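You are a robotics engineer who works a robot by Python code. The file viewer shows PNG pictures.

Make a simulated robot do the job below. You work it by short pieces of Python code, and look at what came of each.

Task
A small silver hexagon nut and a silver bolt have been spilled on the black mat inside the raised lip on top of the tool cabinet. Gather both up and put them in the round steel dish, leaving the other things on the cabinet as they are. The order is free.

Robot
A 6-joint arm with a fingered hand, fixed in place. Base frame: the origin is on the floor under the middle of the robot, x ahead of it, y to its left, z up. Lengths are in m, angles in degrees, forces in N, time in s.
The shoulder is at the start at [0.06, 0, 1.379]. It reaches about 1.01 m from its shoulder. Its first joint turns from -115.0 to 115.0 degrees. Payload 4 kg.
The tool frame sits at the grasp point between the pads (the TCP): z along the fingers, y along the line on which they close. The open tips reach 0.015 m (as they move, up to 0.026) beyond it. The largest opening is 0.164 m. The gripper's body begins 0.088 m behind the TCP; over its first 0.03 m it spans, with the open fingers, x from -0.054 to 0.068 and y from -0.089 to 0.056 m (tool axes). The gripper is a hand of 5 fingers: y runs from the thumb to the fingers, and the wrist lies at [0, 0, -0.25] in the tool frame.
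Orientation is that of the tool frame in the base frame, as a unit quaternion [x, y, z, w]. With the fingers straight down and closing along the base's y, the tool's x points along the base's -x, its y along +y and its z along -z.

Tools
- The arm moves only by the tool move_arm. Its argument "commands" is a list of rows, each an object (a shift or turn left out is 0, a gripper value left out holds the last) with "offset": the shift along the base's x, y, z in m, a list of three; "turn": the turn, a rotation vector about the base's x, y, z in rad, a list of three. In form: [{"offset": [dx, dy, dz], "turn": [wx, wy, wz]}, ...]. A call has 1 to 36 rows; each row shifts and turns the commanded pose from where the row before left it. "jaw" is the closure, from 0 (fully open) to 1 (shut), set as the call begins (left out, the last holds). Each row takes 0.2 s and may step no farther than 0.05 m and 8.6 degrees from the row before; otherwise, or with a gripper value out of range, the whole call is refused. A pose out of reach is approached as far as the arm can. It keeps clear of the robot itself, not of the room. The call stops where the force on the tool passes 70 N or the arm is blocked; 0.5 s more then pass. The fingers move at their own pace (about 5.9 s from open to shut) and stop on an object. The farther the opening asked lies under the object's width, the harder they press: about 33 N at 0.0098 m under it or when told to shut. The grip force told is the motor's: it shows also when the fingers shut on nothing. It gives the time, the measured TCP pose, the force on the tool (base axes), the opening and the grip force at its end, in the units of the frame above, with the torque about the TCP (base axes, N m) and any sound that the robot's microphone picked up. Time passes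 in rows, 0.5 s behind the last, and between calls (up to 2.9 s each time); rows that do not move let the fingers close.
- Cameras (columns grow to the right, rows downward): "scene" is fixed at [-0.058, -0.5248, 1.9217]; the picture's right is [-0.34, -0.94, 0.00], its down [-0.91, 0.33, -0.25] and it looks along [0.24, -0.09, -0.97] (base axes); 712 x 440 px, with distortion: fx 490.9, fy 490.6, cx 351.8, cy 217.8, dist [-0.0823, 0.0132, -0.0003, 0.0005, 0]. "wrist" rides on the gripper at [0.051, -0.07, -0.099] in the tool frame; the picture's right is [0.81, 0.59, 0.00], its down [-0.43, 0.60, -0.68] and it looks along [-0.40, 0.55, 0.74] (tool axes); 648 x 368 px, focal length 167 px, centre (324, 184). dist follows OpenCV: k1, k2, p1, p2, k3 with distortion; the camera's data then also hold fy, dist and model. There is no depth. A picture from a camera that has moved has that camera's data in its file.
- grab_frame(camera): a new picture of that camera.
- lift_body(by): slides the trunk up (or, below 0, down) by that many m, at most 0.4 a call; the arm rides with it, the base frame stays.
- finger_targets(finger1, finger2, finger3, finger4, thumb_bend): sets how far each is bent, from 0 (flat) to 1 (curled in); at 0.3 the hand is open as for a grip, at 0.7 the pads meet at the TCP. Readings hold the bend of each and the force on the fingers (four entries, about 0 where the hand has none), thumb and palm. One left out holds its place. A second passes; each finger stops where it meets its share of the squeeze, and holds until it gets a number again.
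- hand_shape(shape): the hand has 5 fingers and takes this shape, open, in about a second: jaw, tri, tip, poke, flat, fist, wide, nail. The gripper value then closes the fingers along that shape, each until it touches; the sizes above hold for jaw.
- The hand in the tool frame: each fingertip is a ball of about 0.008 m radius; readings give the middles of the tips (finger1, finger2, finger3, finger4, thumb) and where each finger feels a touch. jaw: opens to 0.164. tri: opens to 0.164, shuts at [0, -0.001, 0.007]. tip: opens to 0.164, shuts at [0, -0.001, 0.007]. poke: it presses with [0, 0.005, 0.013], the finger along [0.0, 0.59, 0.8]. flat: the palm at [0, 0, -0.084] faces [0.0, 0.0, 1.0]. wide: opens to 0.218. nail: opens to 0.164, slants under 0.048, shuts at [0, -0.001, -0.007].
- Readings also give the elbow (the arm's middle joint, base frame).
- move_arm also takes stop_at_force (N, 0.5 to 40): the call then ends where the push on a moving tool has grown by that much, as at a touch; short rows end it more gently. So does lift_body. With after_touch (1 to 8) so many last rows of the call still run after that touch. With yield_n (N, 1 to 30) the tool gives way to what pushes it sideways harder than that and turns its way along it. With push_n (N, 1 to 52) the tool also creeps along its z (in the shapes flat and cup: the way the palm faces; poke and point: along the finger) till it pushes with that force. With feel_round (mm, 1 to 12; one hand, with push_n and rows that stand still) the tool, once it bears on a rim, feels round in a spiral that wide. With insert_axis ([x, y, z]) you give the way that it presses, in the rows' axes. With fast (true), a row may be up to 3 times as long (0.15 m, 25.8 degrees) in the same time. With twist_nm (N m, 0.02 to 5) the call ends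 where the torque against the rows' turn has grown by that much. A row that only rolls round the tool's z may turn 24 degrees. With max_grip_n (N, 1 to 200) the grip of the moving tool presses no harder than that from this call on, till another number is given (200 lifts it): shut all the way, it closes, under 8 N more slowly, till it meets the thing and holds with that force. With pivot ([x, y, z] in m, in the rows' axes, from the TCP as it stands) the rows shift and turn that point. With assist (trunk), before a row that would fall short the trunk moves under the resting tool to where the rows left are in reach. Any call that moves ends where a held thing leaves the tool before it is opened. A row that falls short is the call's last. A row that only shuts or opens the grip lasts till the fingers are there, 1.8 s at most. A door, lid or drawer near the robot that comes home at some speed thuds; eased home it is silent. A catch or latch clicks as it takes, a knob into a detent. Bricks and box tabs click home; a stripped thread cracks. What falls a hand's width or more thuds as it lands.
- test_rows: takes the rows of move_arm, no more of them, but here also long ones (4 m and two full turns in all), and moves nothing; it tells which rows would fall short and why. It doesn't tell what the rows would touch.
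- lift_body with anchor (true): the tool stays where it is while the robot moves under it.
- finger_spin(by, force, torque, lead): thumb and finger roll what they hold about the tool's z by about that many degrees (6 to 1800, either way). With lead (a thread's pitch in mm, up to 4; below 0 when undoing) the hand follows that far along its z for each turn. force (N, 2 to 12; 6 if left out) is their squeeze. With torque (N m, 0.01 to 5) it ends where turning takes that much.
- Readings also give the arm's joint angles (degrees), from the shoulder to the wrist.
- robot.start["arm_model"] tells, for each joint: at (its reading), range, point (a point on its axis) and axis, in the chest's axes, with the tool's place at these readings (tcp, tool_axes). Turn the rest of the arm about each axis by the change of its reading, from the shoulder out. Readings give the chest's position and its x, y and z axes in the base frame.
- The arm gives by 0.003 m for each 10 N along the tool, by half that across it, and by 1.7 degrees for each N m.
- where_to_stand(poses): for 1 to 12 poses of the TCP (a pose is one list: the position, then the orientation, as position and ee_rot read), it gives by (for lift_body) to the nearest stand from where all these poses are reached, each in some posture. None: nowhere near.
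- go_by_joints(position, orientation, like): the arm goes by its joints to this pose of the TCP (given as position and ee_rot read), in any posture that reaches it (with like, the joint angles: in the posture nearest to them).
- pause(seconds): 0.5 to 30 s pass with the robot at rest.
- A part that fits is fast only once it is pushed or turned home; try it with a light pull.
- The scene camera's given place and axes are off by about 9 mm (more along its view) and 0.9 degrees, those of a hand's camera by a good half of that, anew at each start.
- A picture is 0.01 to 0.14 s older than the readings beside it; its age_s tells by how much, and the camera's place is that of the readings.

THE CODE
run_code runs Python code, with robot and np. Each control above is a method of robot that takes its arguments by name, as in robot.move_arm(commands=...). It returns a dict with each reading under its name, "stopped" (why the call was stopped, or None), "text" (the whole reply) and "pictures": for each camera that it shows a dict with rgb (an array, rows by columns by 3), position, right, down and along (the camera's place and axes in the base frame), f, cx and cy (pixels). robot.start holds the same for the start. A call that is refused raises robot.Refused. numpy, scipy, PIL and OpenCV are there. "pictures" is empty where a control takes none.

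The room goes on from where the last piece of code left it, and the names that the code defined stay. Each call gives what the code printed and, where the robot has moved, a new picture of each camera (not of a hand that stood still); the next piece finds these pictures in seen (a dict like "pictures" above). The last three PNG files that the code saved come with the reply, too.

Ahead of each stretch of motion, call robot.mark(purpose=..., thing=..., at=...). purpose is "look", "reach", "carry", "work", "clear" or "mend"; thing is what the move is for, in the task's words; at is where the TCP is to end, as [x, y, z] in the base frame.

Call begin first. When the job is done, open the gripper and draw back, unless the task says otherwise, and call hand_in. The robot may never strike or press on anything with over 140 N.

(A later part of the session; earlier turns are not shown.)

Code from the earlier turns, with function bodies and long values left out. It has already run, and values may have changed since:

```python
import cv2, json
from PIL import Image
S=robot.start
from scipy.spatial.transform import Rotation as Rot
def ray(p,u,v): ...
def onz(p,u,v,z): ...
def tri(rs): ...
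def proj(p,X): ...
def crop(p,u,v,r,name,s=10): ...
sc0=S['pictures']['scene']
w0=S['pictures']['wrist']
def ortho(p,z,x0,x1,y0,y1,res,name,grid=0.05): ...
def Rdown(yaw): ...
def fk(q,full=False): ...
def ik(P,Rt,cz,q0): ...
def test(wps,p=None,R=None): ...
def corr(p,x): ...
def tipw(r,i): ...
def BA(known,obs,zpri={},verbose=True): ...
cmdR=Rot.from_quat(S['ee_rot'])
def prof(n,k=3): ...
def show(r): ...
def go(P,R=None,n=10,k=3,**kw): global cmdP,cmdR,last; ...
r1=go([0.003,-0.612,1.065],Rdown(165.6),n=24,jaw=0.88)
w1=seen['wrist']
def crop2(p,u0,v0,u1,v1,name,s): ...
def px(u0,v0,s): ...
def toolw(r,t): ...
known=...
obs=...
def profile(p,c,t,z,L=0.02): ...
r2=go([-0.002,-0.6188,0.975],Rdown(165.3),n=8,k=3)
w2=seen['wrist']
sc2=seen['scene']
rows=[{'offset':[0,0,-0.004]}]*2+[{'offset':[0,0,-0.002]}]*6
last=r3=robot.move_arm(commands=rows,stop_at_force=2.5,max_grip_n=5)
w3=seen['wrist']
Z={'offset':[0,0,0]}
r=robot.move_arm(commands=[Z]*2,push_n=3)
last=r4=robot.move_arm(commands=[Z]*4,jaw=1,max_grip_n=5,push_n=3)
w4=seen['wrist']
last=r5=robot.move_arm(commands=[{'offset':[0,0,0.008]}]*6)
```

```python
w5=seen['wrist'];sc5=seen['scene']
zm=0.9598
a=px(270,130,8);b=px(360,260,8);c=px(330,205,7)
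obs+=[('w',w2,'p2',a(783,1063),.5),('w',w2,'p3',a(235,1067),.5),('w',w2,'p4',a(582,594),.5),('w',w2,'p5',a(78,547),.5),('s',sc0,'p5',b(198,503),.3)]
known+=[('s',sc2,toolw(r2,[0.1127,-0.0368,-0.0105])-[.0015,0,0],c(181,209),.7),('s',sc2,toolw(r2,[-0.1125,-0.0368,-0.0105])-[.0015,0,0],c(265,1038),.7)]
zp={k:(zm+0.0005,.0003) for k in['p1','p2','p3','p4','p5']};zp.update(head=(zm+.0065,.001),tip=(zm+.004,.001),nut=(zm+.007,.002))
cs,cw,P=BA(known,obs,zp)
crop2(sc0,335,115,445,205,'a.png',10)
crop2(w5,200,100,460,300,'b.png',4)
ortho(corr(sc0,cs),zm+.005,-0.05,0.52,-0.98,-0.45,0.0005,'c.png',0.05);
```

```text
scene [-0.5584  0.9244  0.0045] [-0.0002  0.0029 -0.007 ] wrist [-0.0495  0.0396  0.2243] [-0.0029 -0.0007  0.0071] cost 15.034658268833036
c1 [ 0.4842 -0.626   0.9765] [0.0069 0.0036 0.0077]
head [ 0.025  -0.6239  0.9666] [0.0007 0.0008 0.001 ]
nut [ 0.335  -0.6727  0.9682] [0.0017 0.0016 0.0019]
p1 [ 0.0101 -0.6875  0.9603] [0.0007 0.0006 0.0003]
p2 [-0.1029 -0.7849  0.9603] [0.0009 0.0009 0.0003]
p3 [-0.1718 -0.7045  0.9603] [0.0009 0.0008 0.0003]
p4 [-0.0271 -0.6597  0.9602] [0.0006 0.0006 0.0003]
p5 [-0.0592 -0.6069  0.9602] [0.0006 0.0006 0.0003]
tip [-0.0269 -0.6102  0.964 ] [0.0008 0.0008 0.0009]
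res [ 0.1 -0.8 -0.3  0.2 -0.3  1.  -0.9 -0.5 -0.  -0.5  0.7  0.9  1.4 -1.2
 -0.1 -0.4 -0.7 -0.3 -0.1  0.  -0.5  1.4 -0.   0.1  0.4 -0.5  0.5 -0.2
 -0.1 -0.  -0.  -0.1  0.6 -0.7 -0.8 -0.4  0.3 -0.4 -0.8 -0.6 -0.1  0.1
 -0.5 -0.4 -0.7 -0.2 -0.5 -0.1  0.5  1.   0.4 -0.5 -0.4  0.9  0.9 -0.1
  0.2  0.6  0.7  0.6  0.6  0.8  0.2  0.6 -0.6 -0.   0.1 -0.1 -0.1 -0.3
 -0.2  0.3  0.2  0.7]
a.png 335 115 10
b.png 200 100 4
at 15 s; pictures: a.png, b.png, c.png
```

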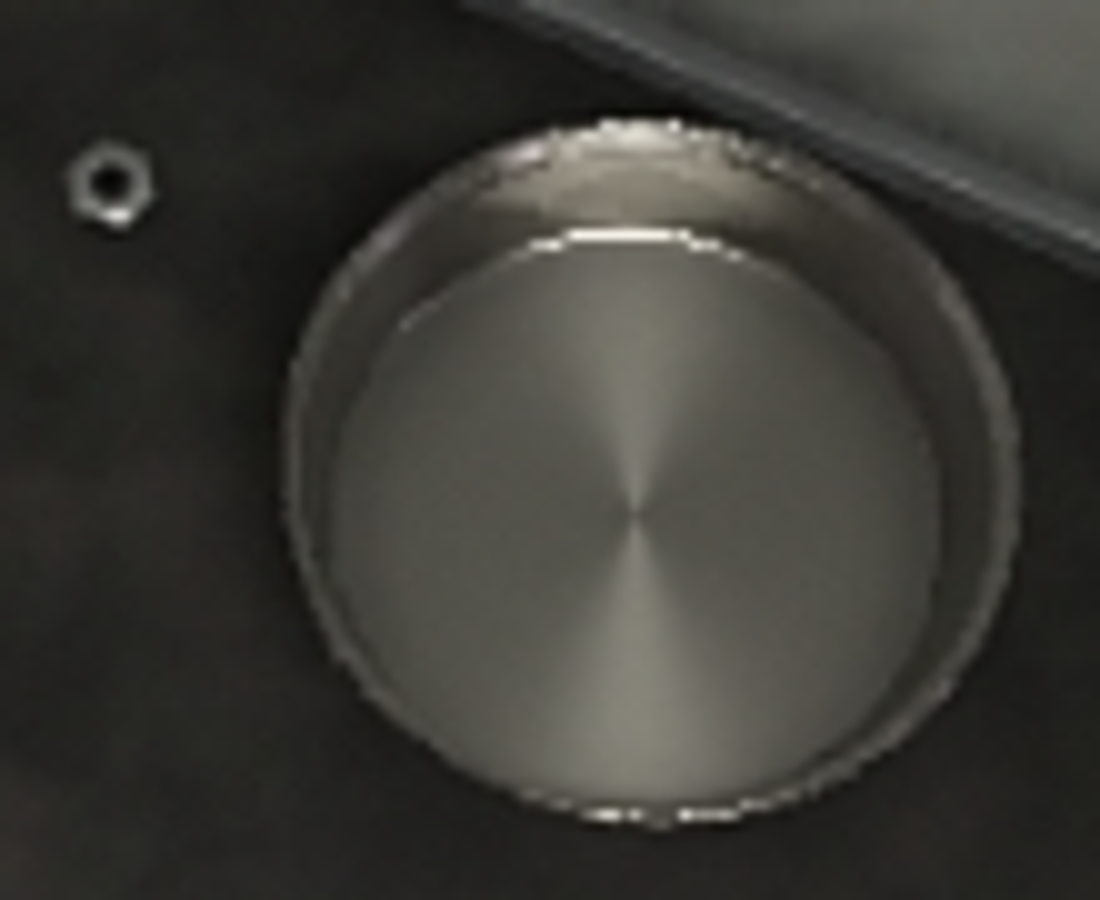

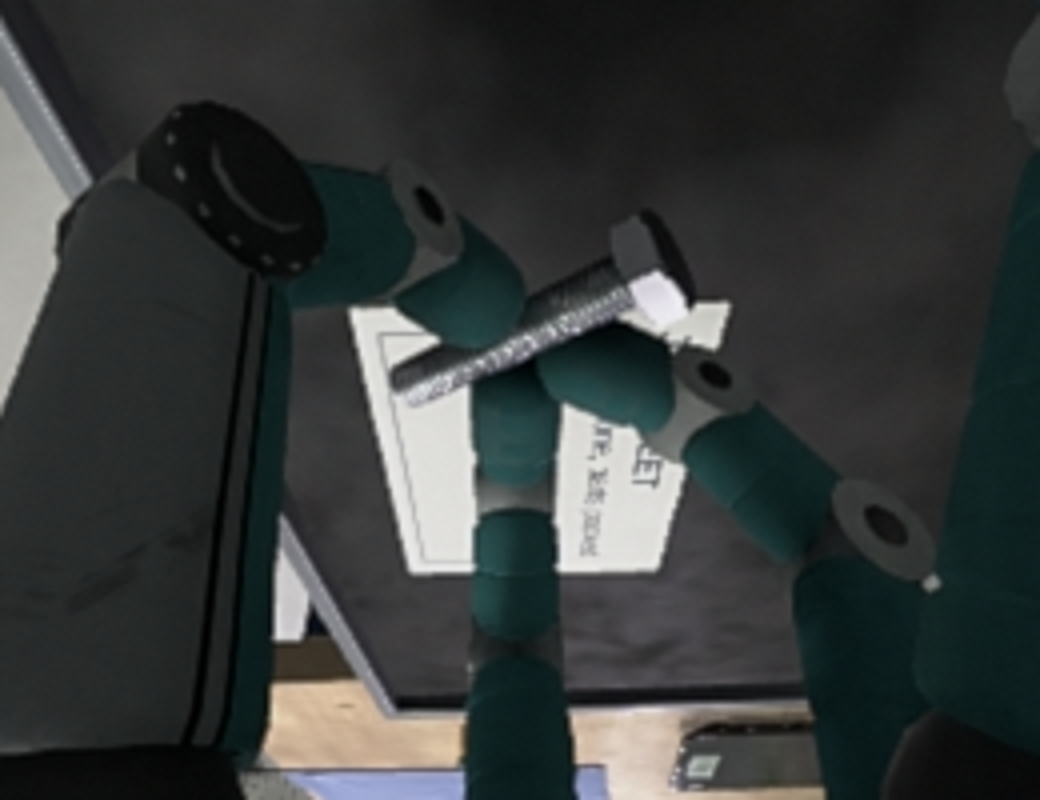

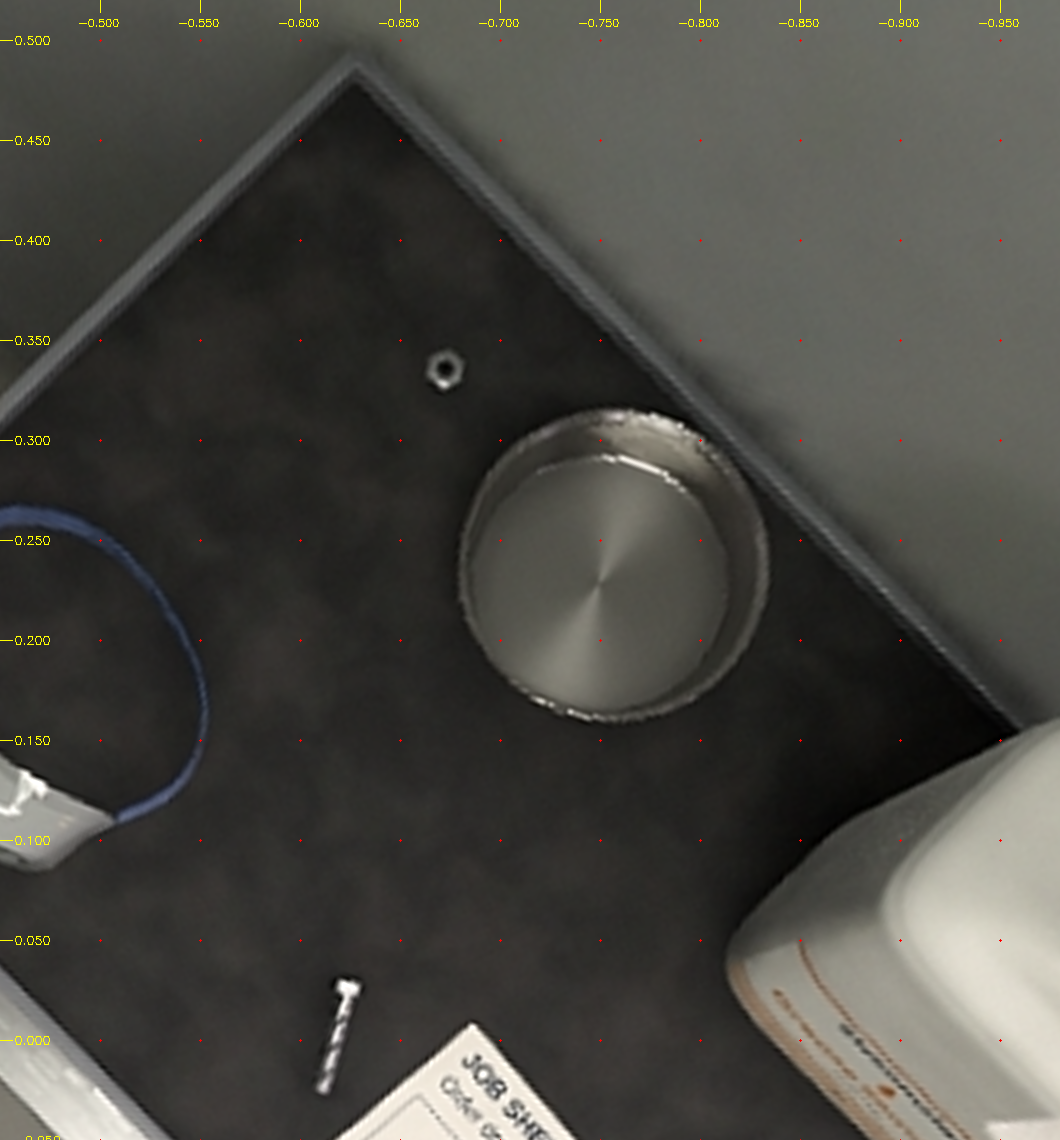

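```python
sc=corr(sc0,cs);a=px(335,115,10)
D=onz(sc,*a(635,517),zm+.003);print('dish',D)
def circ(pts):
    pts=np.array(pts)[:,:2];s=np.linalg.lstsq(np.c_[2*pts,np.ones(len(pts))],(pts**2).sum(1),rcond=None)[0]
    return s[:2],np.sqrt(s[2]+s[0]**2+s[1]**2)
rim=[(282,470),(650,117),(1020,480),(655,828),(385,222),(915,228),(915,733),(385,722)]
for h in [.025,.03,.035,.04,.045]: print(h,circ([onz(sc,*a(*q),zm+h) for q in rim]))
print('floor',circ([onz(sc,*a(*q),zm+.003) for q in [(330,520),(630,232),(940,520),(405,325),(860,318)]]))
def toolray(r,p,uv):
    o,d=ray(corr(p,cw),*uv);R=Rot.from_quat(r['ee_rot']).inv()
    return R.apply(o-r['position']),R.apply(d)
def onplane(r,p,uv,ang,off):
    e=np.array([np.cos(np.radians(ang)),np.sin(np.radians(ang)),0]);n=np.array([-e[1],e[0],0])
    o,d=toolray(r,p,uv)
    if o@n<0:n=-n
    X=o+d*(off-o@n)/(d@n);return np.array([X@e,X[2]])
b=px(200,100,4)
print('thumb dip',onplane(r5,w5,b(428,207),-90,.009),'pip',onplane(r5,w5,b(240,190),-90,.011))
print('f2 dip',onplane(r5,w5,b(714,374),54,.008),'pip',onplane(r5,w5,b(886,527),54,.009))
print('f1 dip',onplane(r5,w5,(484,31),-18,.008),'pip',onplane(r5,w5,(490,103),-18,.009))
print('f1 flat dip',onplane(r1,w1,(546,2),-18,.008),'pip',onplane(r1,w1,(537,90),-18,.009))
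print('thumb open dip',onplane(r1,w1,(300,144),-90,.009),'pip',onplane(r1,w1,(248,140),-90,.011))
# wall: floor/wall line in the scene picture
for uv in [(10,53),(150,117),(240,160)]:
    q=onz(sc,*uv,0);print(q,(q[:2]-P['c1'][:2])@np.array([-0.698,0.716]))
```

```text
dish [ 0.2287 -0.7497  0.9628]
0.025 (array([ 0.2309, -0.7518]), np.float64(0.07682859477102337))
0.03 (array([ 0.2294, -0.7506]), np.float64(0.07642121075916954))
0.035 (array([ 0.2278, -0.7494]), np.float64(0.07601382674731377))
0.04 (array([ 0.2263, -0.7482]), np.float64(0.07560644273545311))
0.045 (array([ 0.2247, -0.747 ]), np.float64(0.07519905872359929))
floor (array([ 0.2292, -0.7506]), np.float64(0.06402388154963648))
thumb dip [ 0.0338 -0.0165] pip [ 0.0568 -0.0459]
f2 dip [ 0.0334 -0.0137] pip [ 0.0547 -0.0403]
f1 dip [ 0.0934 -0.0218] pip [ 0.0766 -0.0508]
f1 flat dip [ 0.1    -0.0341] pip [ 0.0816 -0.0571]
thumb open dip [ 0.0392 -0.0173] pip [ 0.0608 -0.0482]
[ 1.6527  0.4898 -0.    ] -0.016678969788919154
[ 1.0972 -0.0556  0.    ] -0.01950982808156642
[ 0.7712 -0.3657  0.    ] -0.01400985715212632
at 15 s; pictures: none, as the robot has not moved
```

```python
D=np.array([0.229,-0.750,zm+.002])
def Rtilt(yaw,t): return Rdown(yaw)*Rot.from_euler('x',-t,degrees=True)
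print(Rtilt(218,5).apply([0,0,1]))
for t in [3,4,5,6]:
  for z in [0.974,1.03]:
    Rt=Rtilt(218,t);Pd=np.r_[D[:2]-0.008*Rdown(218).apply([0,1,0])[:2],z]
    print(t,Pd,ik(Pd+[.0025,.002,0],Rt,1.379,[80,70,0,40,0,60,0]))
Rd=Rtilt(218,5);Pd=np.r_[D[:2]-0.008*Rdown(218).apply([0,1,0])[:2],1.025]
test([(Pd,Rd),(Pd-[0,0,.053],Rd)])
```

```text
[ 0.0537 -0.0687 -0.9962]
3 [ 0.2241 -0.7437  0.974 ] (array([ 77.8,  95.5,   0. ,  11.8,   1.4,  69.3, -26.3]), 0.0128)
3 [ 0.2241 -0.7437  1.03  ] (array([ 77.8,  83.5,   0. ,  26.3,   1.4,  67.5, -26.3]), 0.0)
4 [ 0.2241 -0.7437  0.974 ] (array([ 78. ,  93.5,   0. ,  15.7,   1.9,  67.3, -26.6]), 0.0)
4 [ 0.2241 -0.7437  1.03  ] (array([ 78. ,  81.4,   0. ,  30.4,   2. ,  64.6, -26.7]), 0.0)
5 [ 0.2241 -0.7437  0.974 ] (array([ 78.1,  89.2,   0. ,  23.9,   2.5,  62.5, -27.2]), 0.0)
5 [ 0.2241 -0.7437  1.03  ] (array([ 78.1,  79.7,   0. ,  33.7,   2.5,  62.1, -27.2]), 0.0)
6 [ 0.2241 -0.7437  0.974 ] (array([ 78.2,  86.9,   0. ,  28.4,   3.1,  59.4, -27.7]), 0.0)
6 [ 0.2241 -0.7437  1.03  ] (array([ 78.3,  78.3,   0. ,  36.5,   3.1,  59.9, -27.7]), 0.0)
every row is in reach
fingertips at the last pose, as now bent (base frame): [[0.281, -0.66, 0.967], [0.235, -0.748, 0.979], [0.224, -0.757, 0.979], [0.127, -0.78, 0.967], [0.215, -0.734, 0.976]]
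at 15 s; pictures: scene, wrist
```

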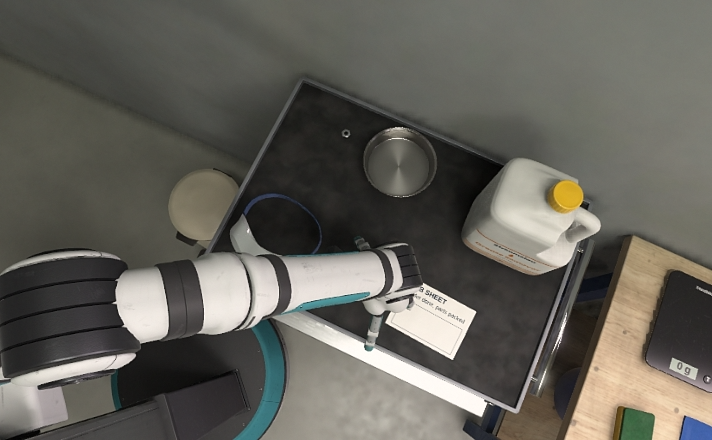

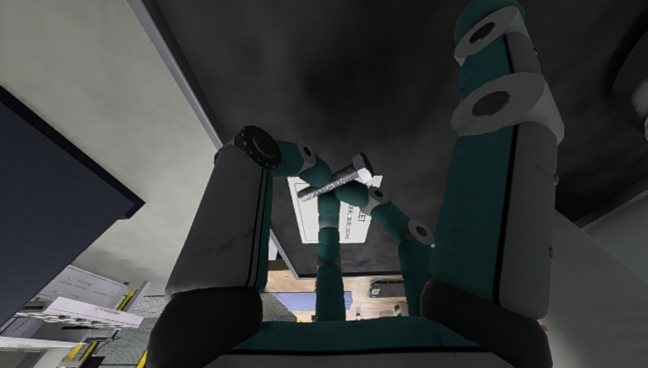

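```python
cmdP=np.array([-0.002,-0.6188,1.0085])
def arc(P,R,n,bump,k=3,**kw):
    global cmdP,cmdR,last
    s=np.r_[0,np.cumsum(prof(n,k))]
    pts=cmdP+np.outer(s,np.array(P)-cmdP);pts[:,2]+=bump*np.sin(np.pi*s)
    w=(R*cmdR.inv()).as_rotvec()
    rows=[{'offset':[float(a) for a in pts[i+1]-pts[i]],'turn':[float(a) for a in w*(s[i+1]-s[i])]} for i in range(n)]
    last=robot.move_arm(commands=rows,**kw);cmdP=np.array(P,float);cmdR=R;show(last);return last
robot.mark(purpose='carry',thing='silver bolt',at=[float(Pd[0]),float(Pd[1]),0.975])
r6=arc([Pd[0],Pd[1],1.02],Rd,14,0.018)
```

```text
time: 18.8
position: [0.2249, -0.7455, 1.019]
ee_rot: [0.944, 0.327, 0.013, 0.042]
force: [0.3, 0.5, 0.4]
torque: [0.02, 0.0, 0.01]
opening: 0.0089
grasp_force: 5.0
shape: nail
bend: [0.23, 0.74, 0.73, 0.23, 0.62]
finger forces: [0.0, 2.7, 2.9, 0.0, 4.4, 0.0]
fingertips: [[0.0931, -0.0311, 0.0033], [0.0068, 0.0101, -0.0078], [-0.0069, 0.01, -0.0075], [-0.0934, -0.0298, 0.0026], [0.0, -0.0122, -0.0076]]
touch: [-, [0.005, 0.0049, -0.0077], [-0.0057, 0.0059, -0.0067], -, [-0.0004, -0.0052, -0.0065]]
joint angles: [78.2, 80.6, 0.0, 33.4, 2.4, 61.4, -27.4]
elbow: [0.1317, -0.3458, 1.3985]
joints allow a turn about the tool's z of: [200.0, -140.0]
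trunk travel left (down, up): [-0.907, 0.083]
chest position: [0.001, -0.0029, 1.378]
chest axes: [[1.0, 0.0, -0.0002], [0.0, 1.0, 0.0022], [0.0002, -0.0022, 1.0]]
at 19 s; pictures: scene, wrist
```

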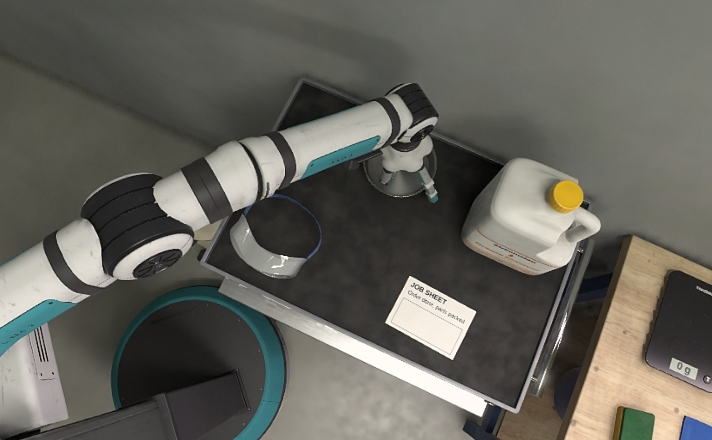

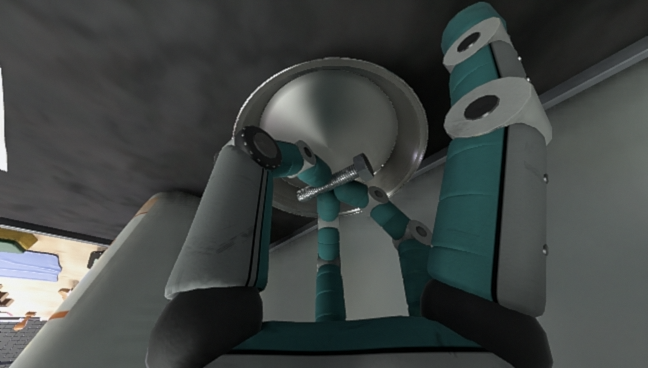

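```python
w6=seen['wrist'];sc6=seen['scene']
o=ortho(corr(w6,cw),zm+.032,0.12,0.36,-0.86,-0.62,0.0003,'a.png',0.02)
cv2.circle(o,(int((-0.62-D[1])/.0003),int((0.36-D[0])/.0003)),int(.076/.0003),(0,255,0),1);Image.fromarray(o).save('a.png')
```

```text
at 19 s; pictures: a.png
```

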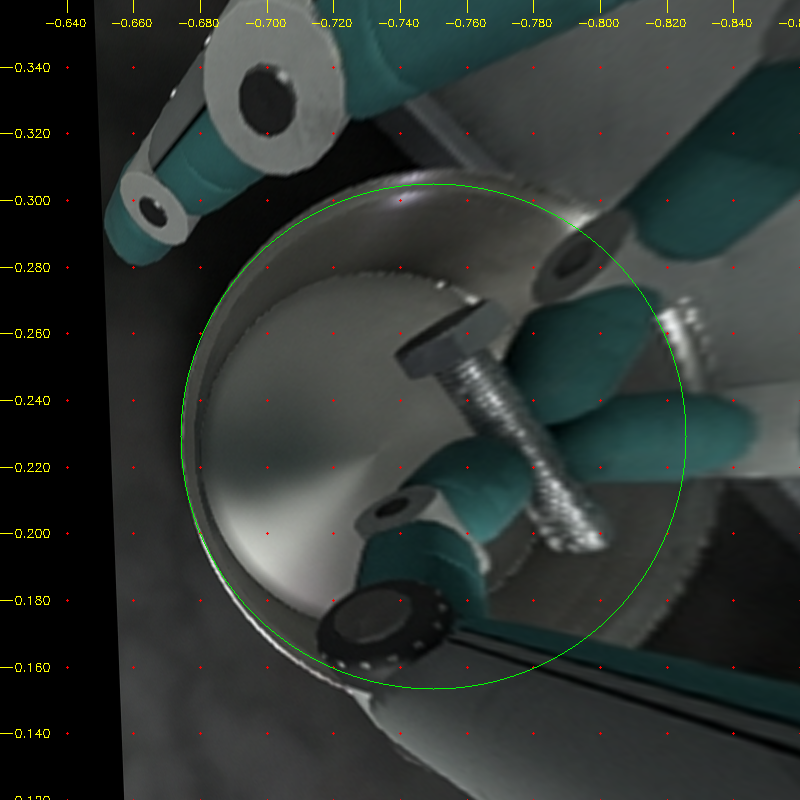

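```python
wc=corr(w6,cw);a=px(335,115,10)
def fo(x,y): return proj(wc,[0.36-y*.0003,-0.62-x*.0003,zm+.032])
print('floor centre',tri([ray(sc,*a(635,517)),ray(wc,*fo(380,453))]))
wr=[fo(*q) for q in [(180,440),(455,166),(230,590),(360,692),(650,640),(700,560),(724,480),(230,285),(320,200),(697,300)]]
wf=[fo(*q) for q in [(203,450),(370,270),(445,283),(250,325),(270,585),(525,535)]]
for h in [.032,.036,.04,.044]: print(h,circ([onz(sc,*a(*q),zm+h) for q in rim]),circ([onz(wc,*q,zm+h) for q in wr]))
for h in [.002,.006,.01,.014]: print(h,circ([onz(sc,*a(*q),zm+h) for q in [(330,520),(630,232),(940,520),(405,325),(860,318)]]),circ([onz(wc,*q,zm+h) for q in wf]))
```

```text
floor centre (array([ 0.226 , -0.7476,  0.972 ]), [0.0001402596791959501, 0.0001402596791959903])
0.032 (array([ 0.2287, -0.7501]), np.float64(0.07625825715442339)) (array([ 0.2286, -0.7571]), np.float64(0.08223330780038901))
0.036 (array([ 0.2275, -0.7491]), np.float64(0.07593234994494209)) (array([ 0.228 , -0.7535]), np.float64(0.07933223160502433))
0.04 (array([ 0.2263, -0.7482]), np.float64(0.07560644273545311)) (array([ 0.2274, -0.7499]), np.float64(0.07643115540966505))
0.044 (array([ 0.225 , -0.7472]), np.float64(0.07528053552597552)) (array([ 0.2269, -0.7463]), np.float64(0.0735300792142952))
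0.002 (array([ 0.2295, -0.7509]), np.float64(0.06409023094155956)) (array([ 0.2303, -0.7534]), np.float64(0.0662831766233347))
0.006 (array([ 0.2283, -0.7499]), np.float64(0.06382483337385625)) (array([ 0.2298, -0.7507]), np.float64(0.06443405655960148))
0.01 (array([ 0.2271, -0.749 ]), np.float64(0.06355943580615597)) (array([ 0.2293, -0.748 ]), np.float64(0.0625849364958687))
0.014 (array([ 0.2259, -0.748 ]), np.float64(0.06329403823844477)) (array([ 0.2288, -0.7452]), np.float64(0.06073581643213912))
at 19 s; pictures: none, as the robot has not moved
```

```python
D=np.array([0.2268,-0.7483,0.970])
Pd=np.array([0.2218,-0.7415,0.978])
robot.mark(purpose='carry',thing='silver bolt',at=Pd.tolist())
r7=go(Pd,Rd,n=9,k=1,stop_at_force=3)
if r7['stopped'] is None:
    robot.mark(purpose='clear',thing='silver bolt',at=[0.2218,-0.7415,1.025])
    last=r8=robot.move_arm(commands=[Z]*2,jaw=0.88);show(r8)
```

```text
time: 21.2
position: [0.2235, -0.7425, 0.9758]
ee_rot: [0.944, 0.326, 0.013, 0.042]
force: [0.9, -0.3, 0.5]
torque: [-0.02, 0.01, -0.05]
opening: 0.0089
grasp_force: 5.0
shape: nail
bend: [0.23, 0.74, 0.73, 0.23, 0.62]
finger forces: [0.0, 2.7, 2.9, 0.0, 4.3, 0.0]
fingertips: [[0.0931, -0.0311, 0.0033], [0.0068, 0.0101, -0.0078], [-0.0069, 0.01, -0.0075], [-0.0934, -0.0298, 0.0026], [0.0, -0.0122, -0.0076]]
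touch: [-, [0.0054, 0.0049, -0.0076], [-0.0062, 0.0047, -0.0074], -, [0.0002, -0.0061, -0.0073]]
joint angles: [78.3, 86.8, 0.0, 27.7, 2.4, 60.8, -27.5]
elbow: [0.1315, -0.3477, 1.3594]
joints allow a turn about the tool's z of: [200.0, -140.0]
trunk travel left (down, up): [-0.907, 0.083]
chest position: [0.0011, -0.0028, 1.378]
chest axes: [[1.0, 0.0, -0.0003], [0.0, 1.0, 0.0021], [0.0003, -0.0021, 1.0]]
time: 22.5
position: [0.2234, -0.7424, 0.9764]
ee_rot: [0.945, 0.325, 0.013, 0.04]
force: [1.2, -1.0, 1.8]
mean force: [0.61, -0.76, 0.61]
torque: [0.12, 0.09, -0.01]
opening: 0.0207
grasp_force: 0.0
shape: nail
bend: [0.23, 0.71, 0.71, 0.23, 0.59]
finger forces: [0.0, 0.0, 0.1, 0.0, 2.6, 0.0]
fingertips: [[0.0931, -0.0311, 0.0033], [0.01, 0.0141, -0.0068], [-0.0096, 0.0137, -0.0077], [-0.0934, -0.0298, 0.0026], [0.0004, -0.0192, -0.0077]]
touch: [-, -, -, -, [0.0003, -0.064, -0.0299]]
joint angles: [78.2, 87.0, 0.0, 27.3, 2.3, 61.2, -27.4]
elbow: [0.131, -0.3465, 1.3567]
joints allow a turn about the tool's z of: [200.0, -140.0]
trunk travel left (down, up): [-0.907, 0.083]
chest position: [0.0013, -0.003, 1.378]
chest axes: [[1.0, 0.0001, -0.0004], [-0.0001, 1.0, 0.0022], [0.0004, -0.0022, 1.0]]
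at 23 s; pictures: scene, wrist
```

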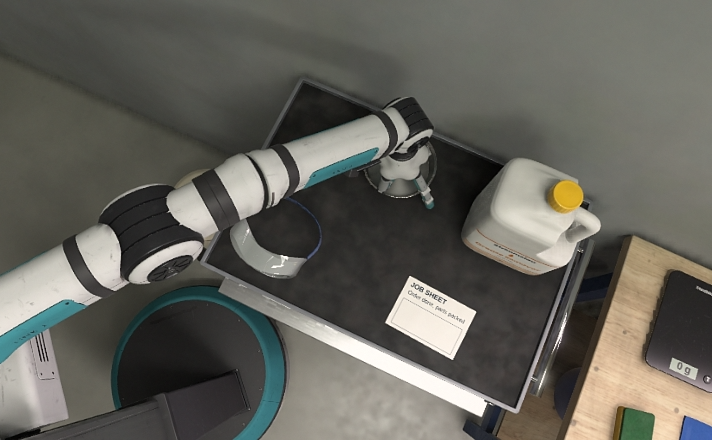

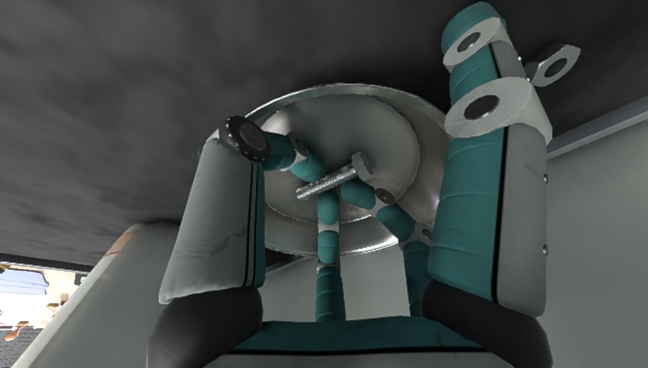

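```python
w8=seen['wrist'];sc8=seen['scene']
crop2(w8,515,30,595,100,'a.png',12)
ortho(corr(w8,cw),zm+.008,0.305,0.365,-0.70,-0.64,0.00008,'b.png',0.01)
ortho(sc,zm+.008,0.305,0.365,-0.70,-0.64,0.00008,'c.png',0.01);
```

```text
a.png 515 30 12
at 23 s; pictures: a.png, b.png, c.png
```

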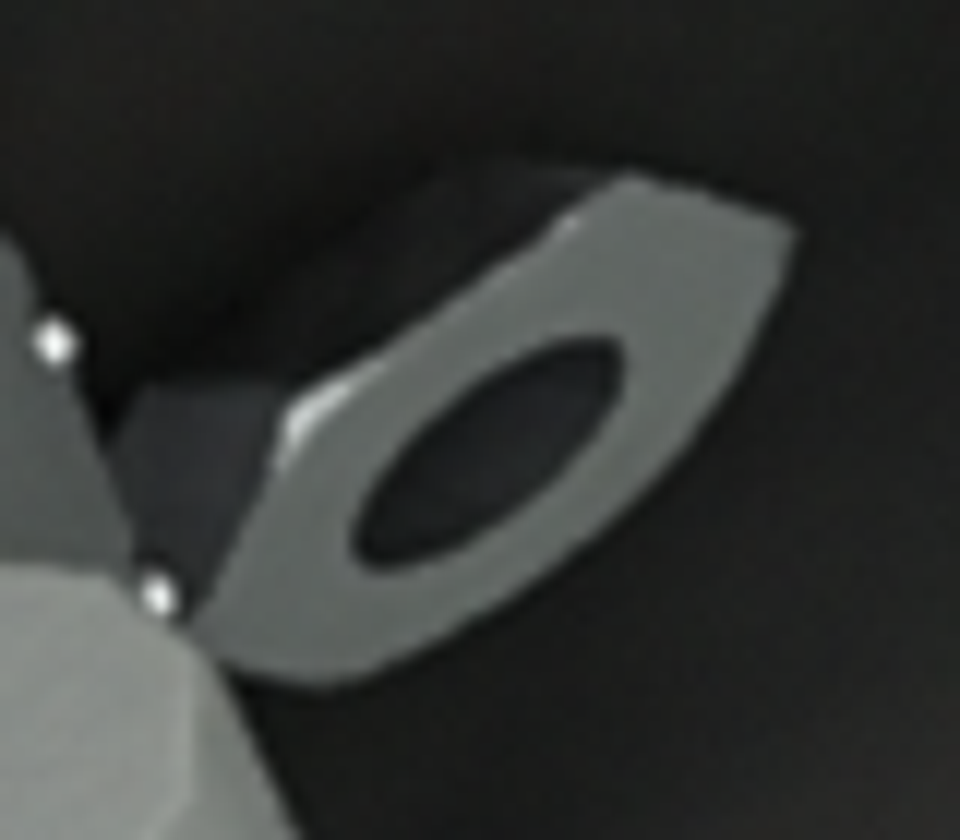

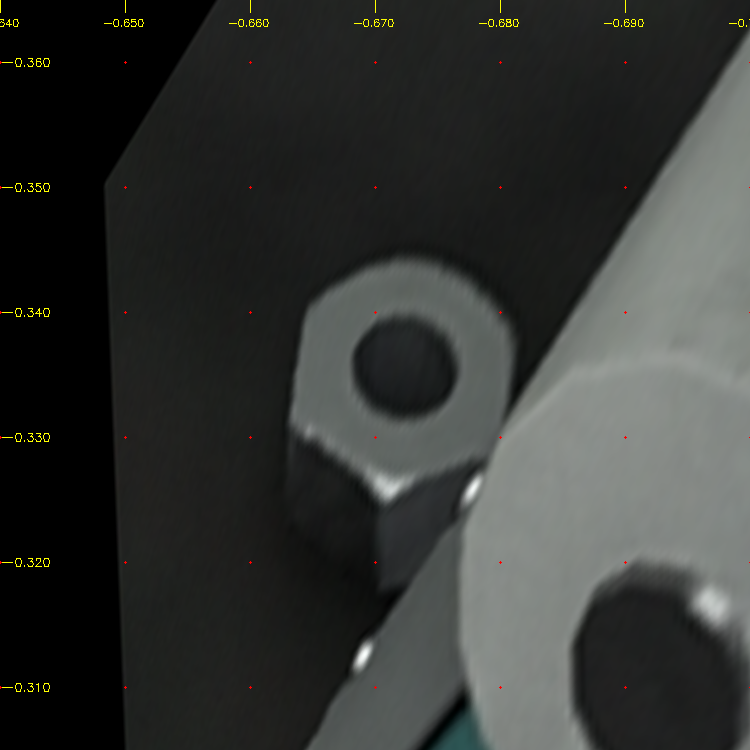

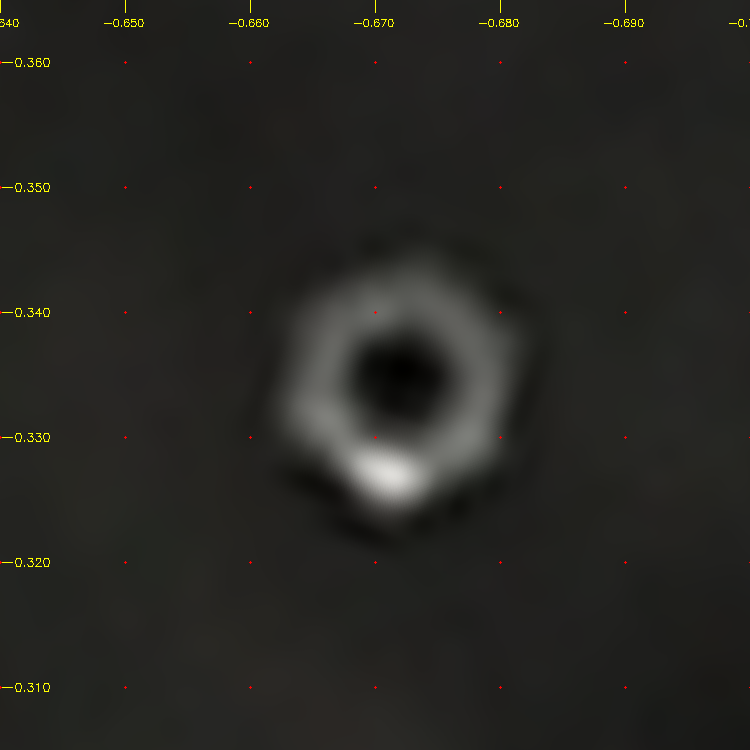

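```python
robot.mark(purpose='clear',thing='silver bolt',at=[0.224,-0.741,1.04])
r9=go([0.224,-0.741,1.04],Rd,n=6,k=2)
N=np.array([0.335,-0.672])
robot.mark(purpose='reach',thing='silver hexagon nut',at=[0.335,-0.673,0.975])
last=r10=robot.hand_shape(shape='tip');show(r10)
```

```text
time: 24.2
position: [0.2252, -0.7393, 1.0384]
ee_rot: [0.944, 0.326, 0.013, 0.042]
force: [0.3, -0.3, -0.5]
torque: [-0.01, -0.02, 0.04]
opening: 0.0194
grasp_force: 0.0
shape: nail
bend: [0.0, 0.71, 0.71, 0.0, 0.59]
finger forces: [0.1, 0.0, 0.0, 0.0, 0.1, 0.1]
fingertips: [[0.1126, -0.037, -0.0109], [0.01, 0.0141, -0.0068], [-0.0096, 0.0137, -0.0077], [-0.1124, -0.0365, -0.0102], [-0.0003, -0.0185, -0.0073]]
joint angles: [78.1, 76.8, 0.0, 37.7, 2.4, 60.8, -27.3]
elbow: [0.132, -0.3457, 1.4214]
joints allow a turn about the tool's z of: [200.0, -140.0]
trunk travel left (down, up): [-0.907, 0.083]
chest position: [0.001, -0.0028, 1.378]
chest axes: [[1.0, 0.0, -0.0002], [0.0, 1.0, 0.0021], [0.0002, -0.0021, 1.0]]
time: 25.1
position: [0.2253, -0.7392, 1.0382]
ee_rot: [0.944, 0.326, 0.013, 0.042]
force: [-0.9, -0.2, 0.5]
torque: [-0.01, 0.0, 0.02]
opening: 0.1565
grasp_force: 0.1
shape: tip
bend: [0.0, 0.31, 0.31, 0.0, 0.32]
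finger forces: [0.0, 0.1, 0.0, 0.0, 0.0, 0.0]
fingertips: [[0.1126, -0.037, -0.0109], [0.0512, 0.0708, 0.0076], [-0.0508, 0.0716, 0.008], [-0.1124, -0.0365, -0.0102], [0.0, -0.088, 0.0071]]
joint angles: [78.1, 76.9, 0.0, 37.7, 2.4, 60.9, -27.3]
elbow: [0.132, -0.3457, 1.4214]
trunk travel left (down, up): [-0.907, 0.083]
chest position: [0.0011, -0.0028, 1.378]
chest axes: [[1.0, 0.0, -0.0003], [0.0, 1.0, 0.0021], [0.0003, -0.0021, 1.0]]
at 25 s; pictures: scene, wrist
```

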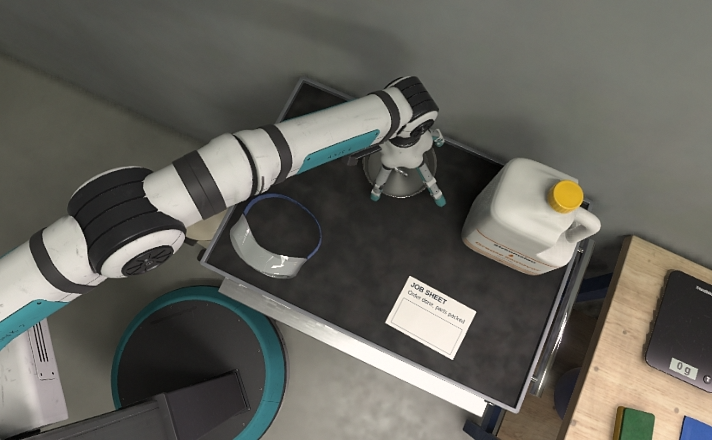

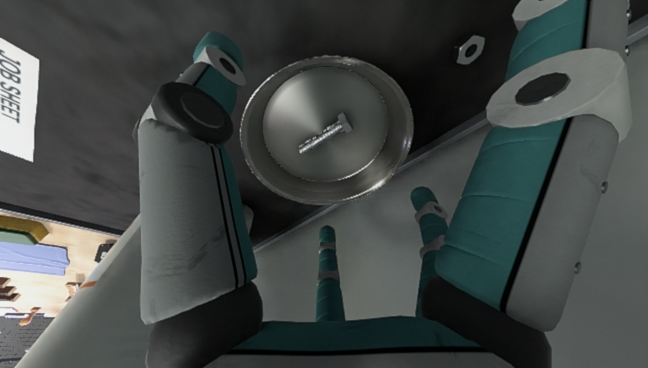

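```python
w10=seen['wrist'];sc10=seen['scene']
ortho(corr(w10,cw),zm+.008,0.305,0.365,-0.70,-0.64,0.00008,'b.png',0.01)
ortho(corr(w10,cw),zm+.015,0.12,0.36,-0.86,-0.62,0.0003,'a.png',0.02)
Rn=Rdown(175)
r11=arc([0.335,-0.672,1.025],Rn,20,0.01,jaw=0.835)
```

```text
time: 29.6
position: [0.3356, -0.6729, 1.0228]
ee_rot: [0.999, -0.043, -0.002, -0.004]
force: [-0.1, 1.4, 0.4]
torque: [-0.03, 0.03, 0.0]
opening: 0.0266
grasp_force: 0.0
shape: tip
bend: [0.0, 0.64, 0.63, 0.0, 0.64]
finger forces: [0.1, 0.0, 0.1, 0.0, 0.1, 0.0]
fingertips: [[0.1103, -0.0369, -0.0089], [0.0124, 0.0173, 0.0065], [-0.0126, 0.0168, 0.0059], [-0.1122, -0.0358, -0.0104], [0.0002, -0.0205, 0.0061]]
joint angles: [67.6, 75.3, 0.0, 42.7, 0.0, 62.3, 27.3]
elbow: [0.1951, -0.3282, 1.4302]
joints allow a turn about the tool's z of: [140.0, -200.0]
trunk travel left (down, up): [-0.907, 0.083]
chest position: [0.001, -0.0029, 1.378]
chest axes: [[1.0, 0.0, -0.0008], [0.0, 1.0, 0.0019], [0.0008, -0.0019, 1.0]]
at 30 s; pictures: scene, wrist, b.png, a.png
```

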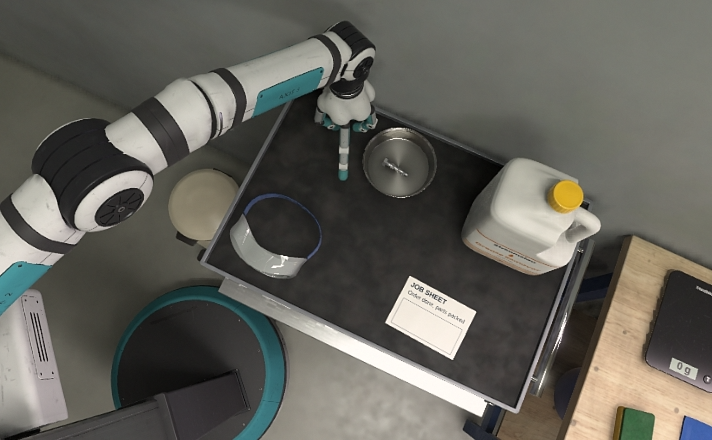

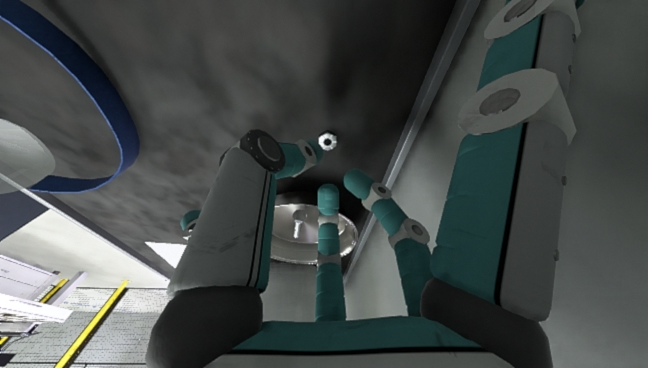

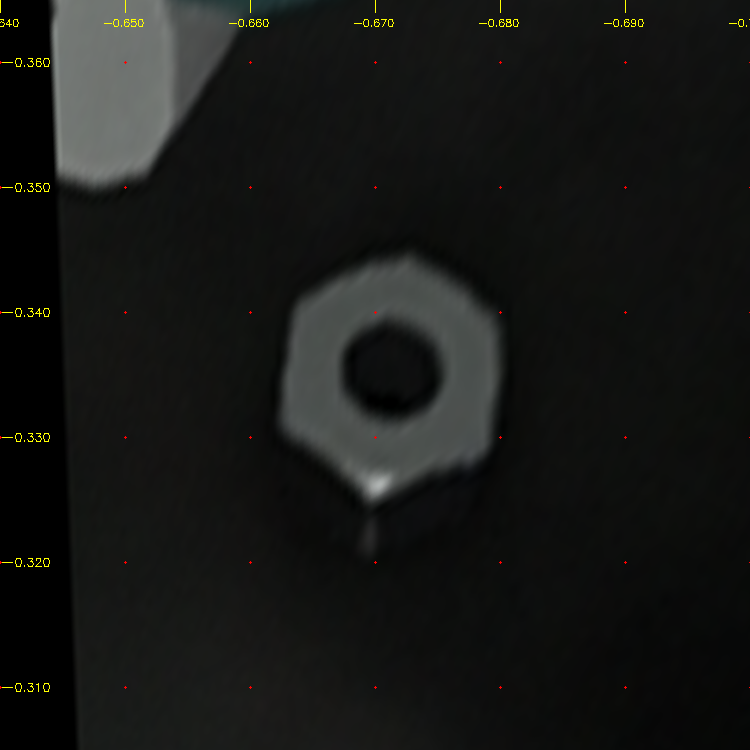

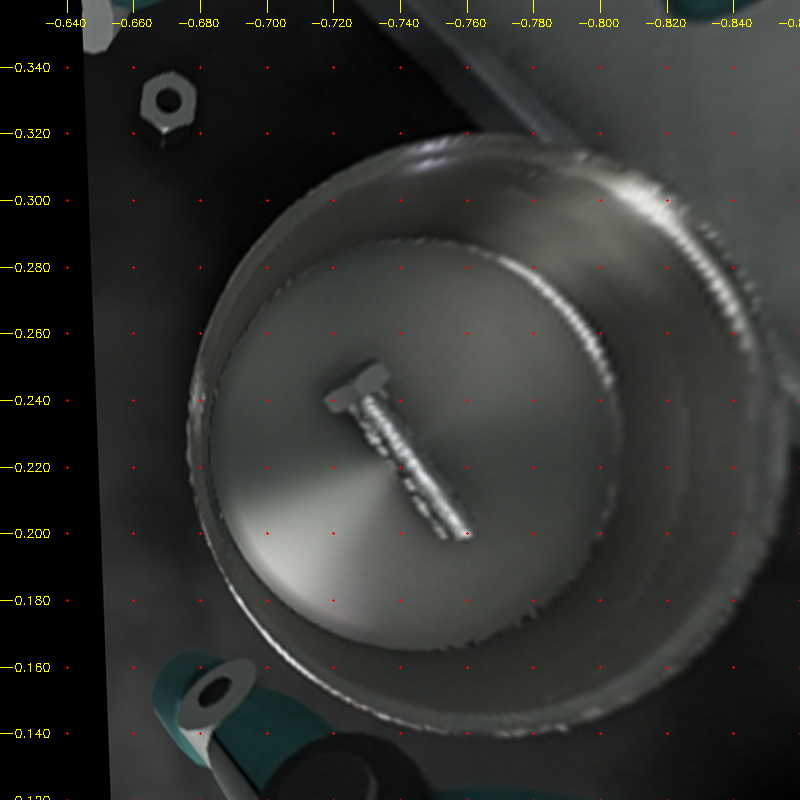

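```python
w11=seen['wrist'];sc11=seen['scene']
g=robot.grab_frame(camera='wrist');print(g['text']);w11b=g['pictures']['wrist']
Image.fromarray(w11b['rgb']).resize((1296,736),Image.BICUBIC).save('c.png')
ortho(corr(w11,cw),zm+.008,0.305,0.365,-0.70,-0.64,0.00008,'b.png',0.01)
crop2(w11,200,100,460,300,'a.png',4)
def tcp_from_cam(p,r):
    R=Rot.from_quat(r['ee_rot']);return np.array(p['position'])-R.apply(camoff)
camoff=np.mean([Rot.from_quat(r['ee_rot']).inv().apply(p['position']-np.array(r['position'])) for p,r in [(w0,S),(w1,r1),(w2,r2),(w3,r3),(w4,r4),(w5,r5),(w6,r6),(w8,r8),(w10,r10),(w11,r11)]],0)
print(camoff,tcp_from_cam(w11,r11))
print('thumb dip',onplane(r11,w11,(308,151),-90,.009),'pip',onplane(r11,w11,(263,150),-90,.011))
print('f2 dip',onplane(r11,w11,(382,191),54,.008),'pip',onplane(r11,w11,(416,230),54,.009))
```

```text
taken
a.png 200 100 4
[ 0.0496 -0.0697 -0.0997] [ 0.3377 -0.6719  1.0226]
thumb dip [ 0.0326 -0.0094] pip [ 0.0564 -0.042 ]
f2 dip [ 0.0399 -0.0063] pip [ 0.0543 -0.037 ]
at 30 s; pictures: c.png, b.png, a.png
```

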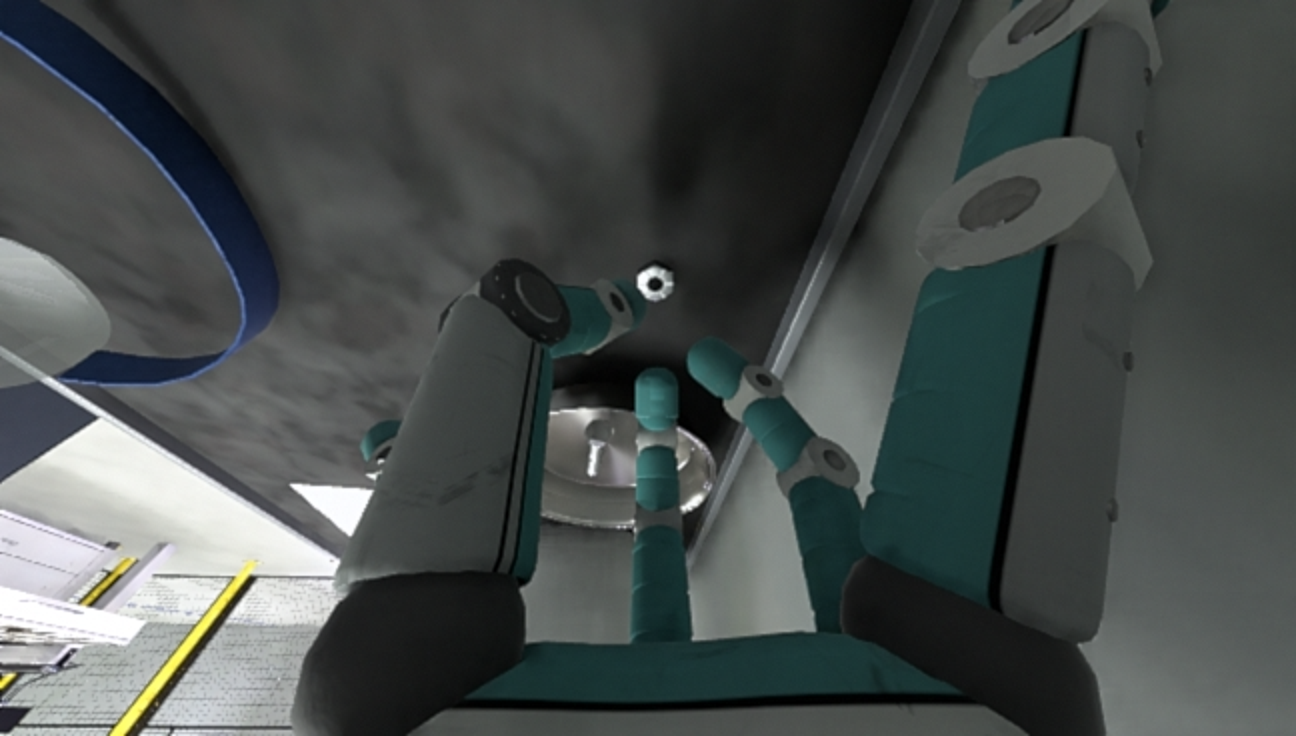

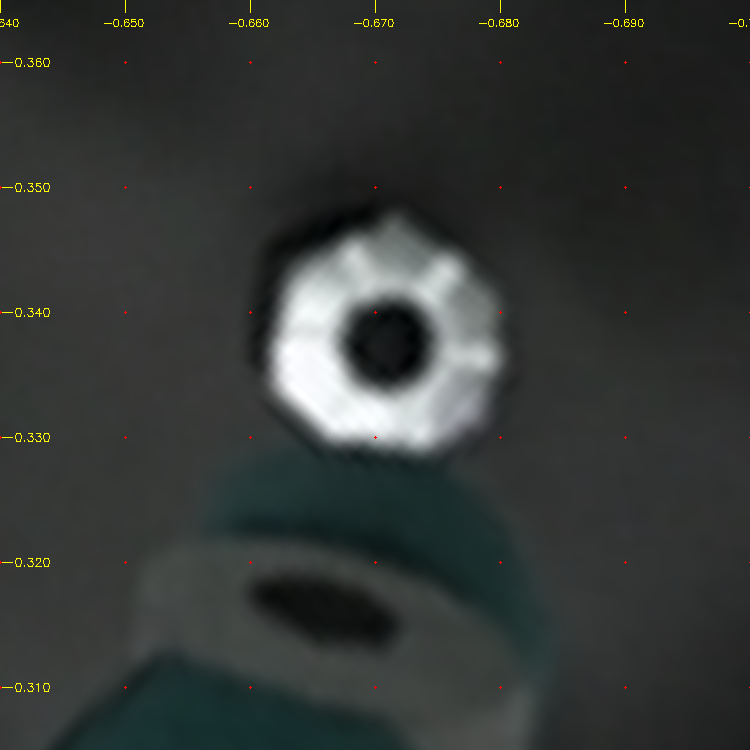

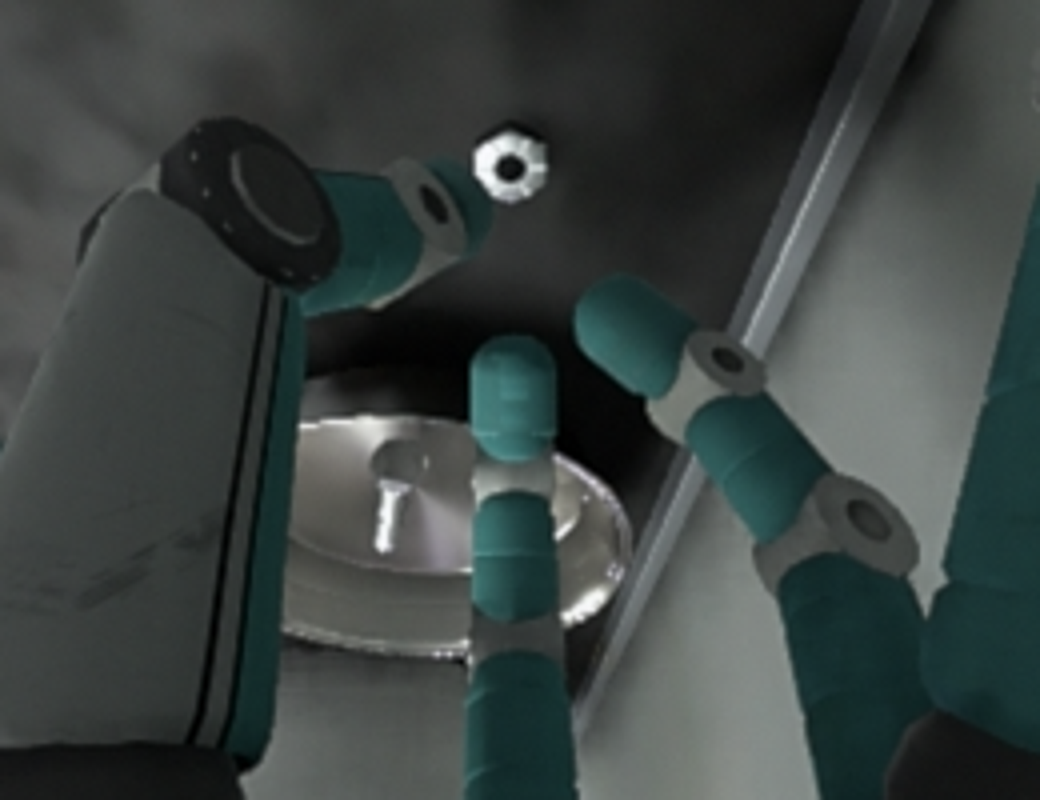

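```python
last=r=robot.pause(seconds=0.5);show(r)
print('f1 dip',onplane(r11,w11,(520,8),-18,.008),'pip',onplane(r11,w11,(499,102),-18,.009))
crop2(sc11,335,115,445,205,'a.png',10)
ortho(corr(w11,cw),zm+.041,0.12,0.36,-0.86,-0.62,0.0003,'b.png',0.02)
N=np.array([0.3357,-0.6715])
th=np.linspace(0,2*np.pi,360);rimP=np.c_[D[0]+.0756*np.cos(th),D[1]+.0756*np.sin(th),np.full(360,zm+.041)]
def clr(P,R,ang,pts):
    e=np.array([np.cos(np.radians(ang)),np.sin(np.radians(ang)),0])
    q=np.vstack([np.linspace(a,b,12) for a,b in zip(pts[:-1],pts[1:])])
    X=P+R.apply(np.outer(q[:,0],e)+np.outer(q[:,1],[0,0,1]))
    return round(1000*np.linalg.norm(X[:,None]-rimP[None],axis=2).min(),1)
for yaw in [175,180,185,190,195]:
    print(yaw,clr(np.r_[N,zm+.0145],Rdown(yaw),126,[(.021,.0065),(.04,-.006),(.0543,-.037),(.045,-.095)]),clr(np.r_[N,zm+.0145],Rdown(yaw),198,[(.118,-.0105),(.1,-.034),(.082,-.057)]),clr(np.r_[N,zm+.0145],Rdown(yaw),198,[(.098,.003),(.091,-.02),(.0755,-.05)]))
```

```text
time: 30.1
position: [0.336, -0.6728, 1.0231]
ee_rot: [0.999, -0.043, -0.002, -0.004]
force: [-0.1, -0.4, -0.8]
mean force: [0.43, 0.24, -0.23]
torque: [0.0, 0.02, 0.03]
opening: 0.0266
grasp_force: 0.2
shape: tip
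bend: [0.0, 0.64, 0.63, 0.0, 0.64]
finger forces: [0.0, 0.1, 0.0, 0.0, 0.0, 0.0]
fingertips: [[0.1103, -0.0369, -0.0089], [0.0124, 0.0173, 0.0065], [-0.0126, 0.0168, 0.0059], [-0.1122, -0.0358, -0.0104], [0.0002, -0.0205, 0.0061]]
joint angles: [67.6, 75.3, 0.0, 42.7, 0.0, 62.3, 27.2]
elbow: [0.1956, -0.3239, 1.4335]
trunk travel left (down, up): [-0.907, 0.083]
chest position: [0.001, -0.0029, 1.378]
chest axes: [[1.0, 0.0, -0.0008], [0.0, 1.0, 0.0019], [0.0008, -0.0019, 1.0]]
f1 dip [ 0.1029 -0.0242] pip [ 0.0805 -0.0505]
a.png 335 115 10
175 9.7 42.2 38.9
180 11.4 33.7 31.4
185 13.8 25.0 23.8
190 16.6 16.0 16.1
195 19.8 6.9 8.5
at 30 s; pictures: scene, wrist, a.png, b.png
```

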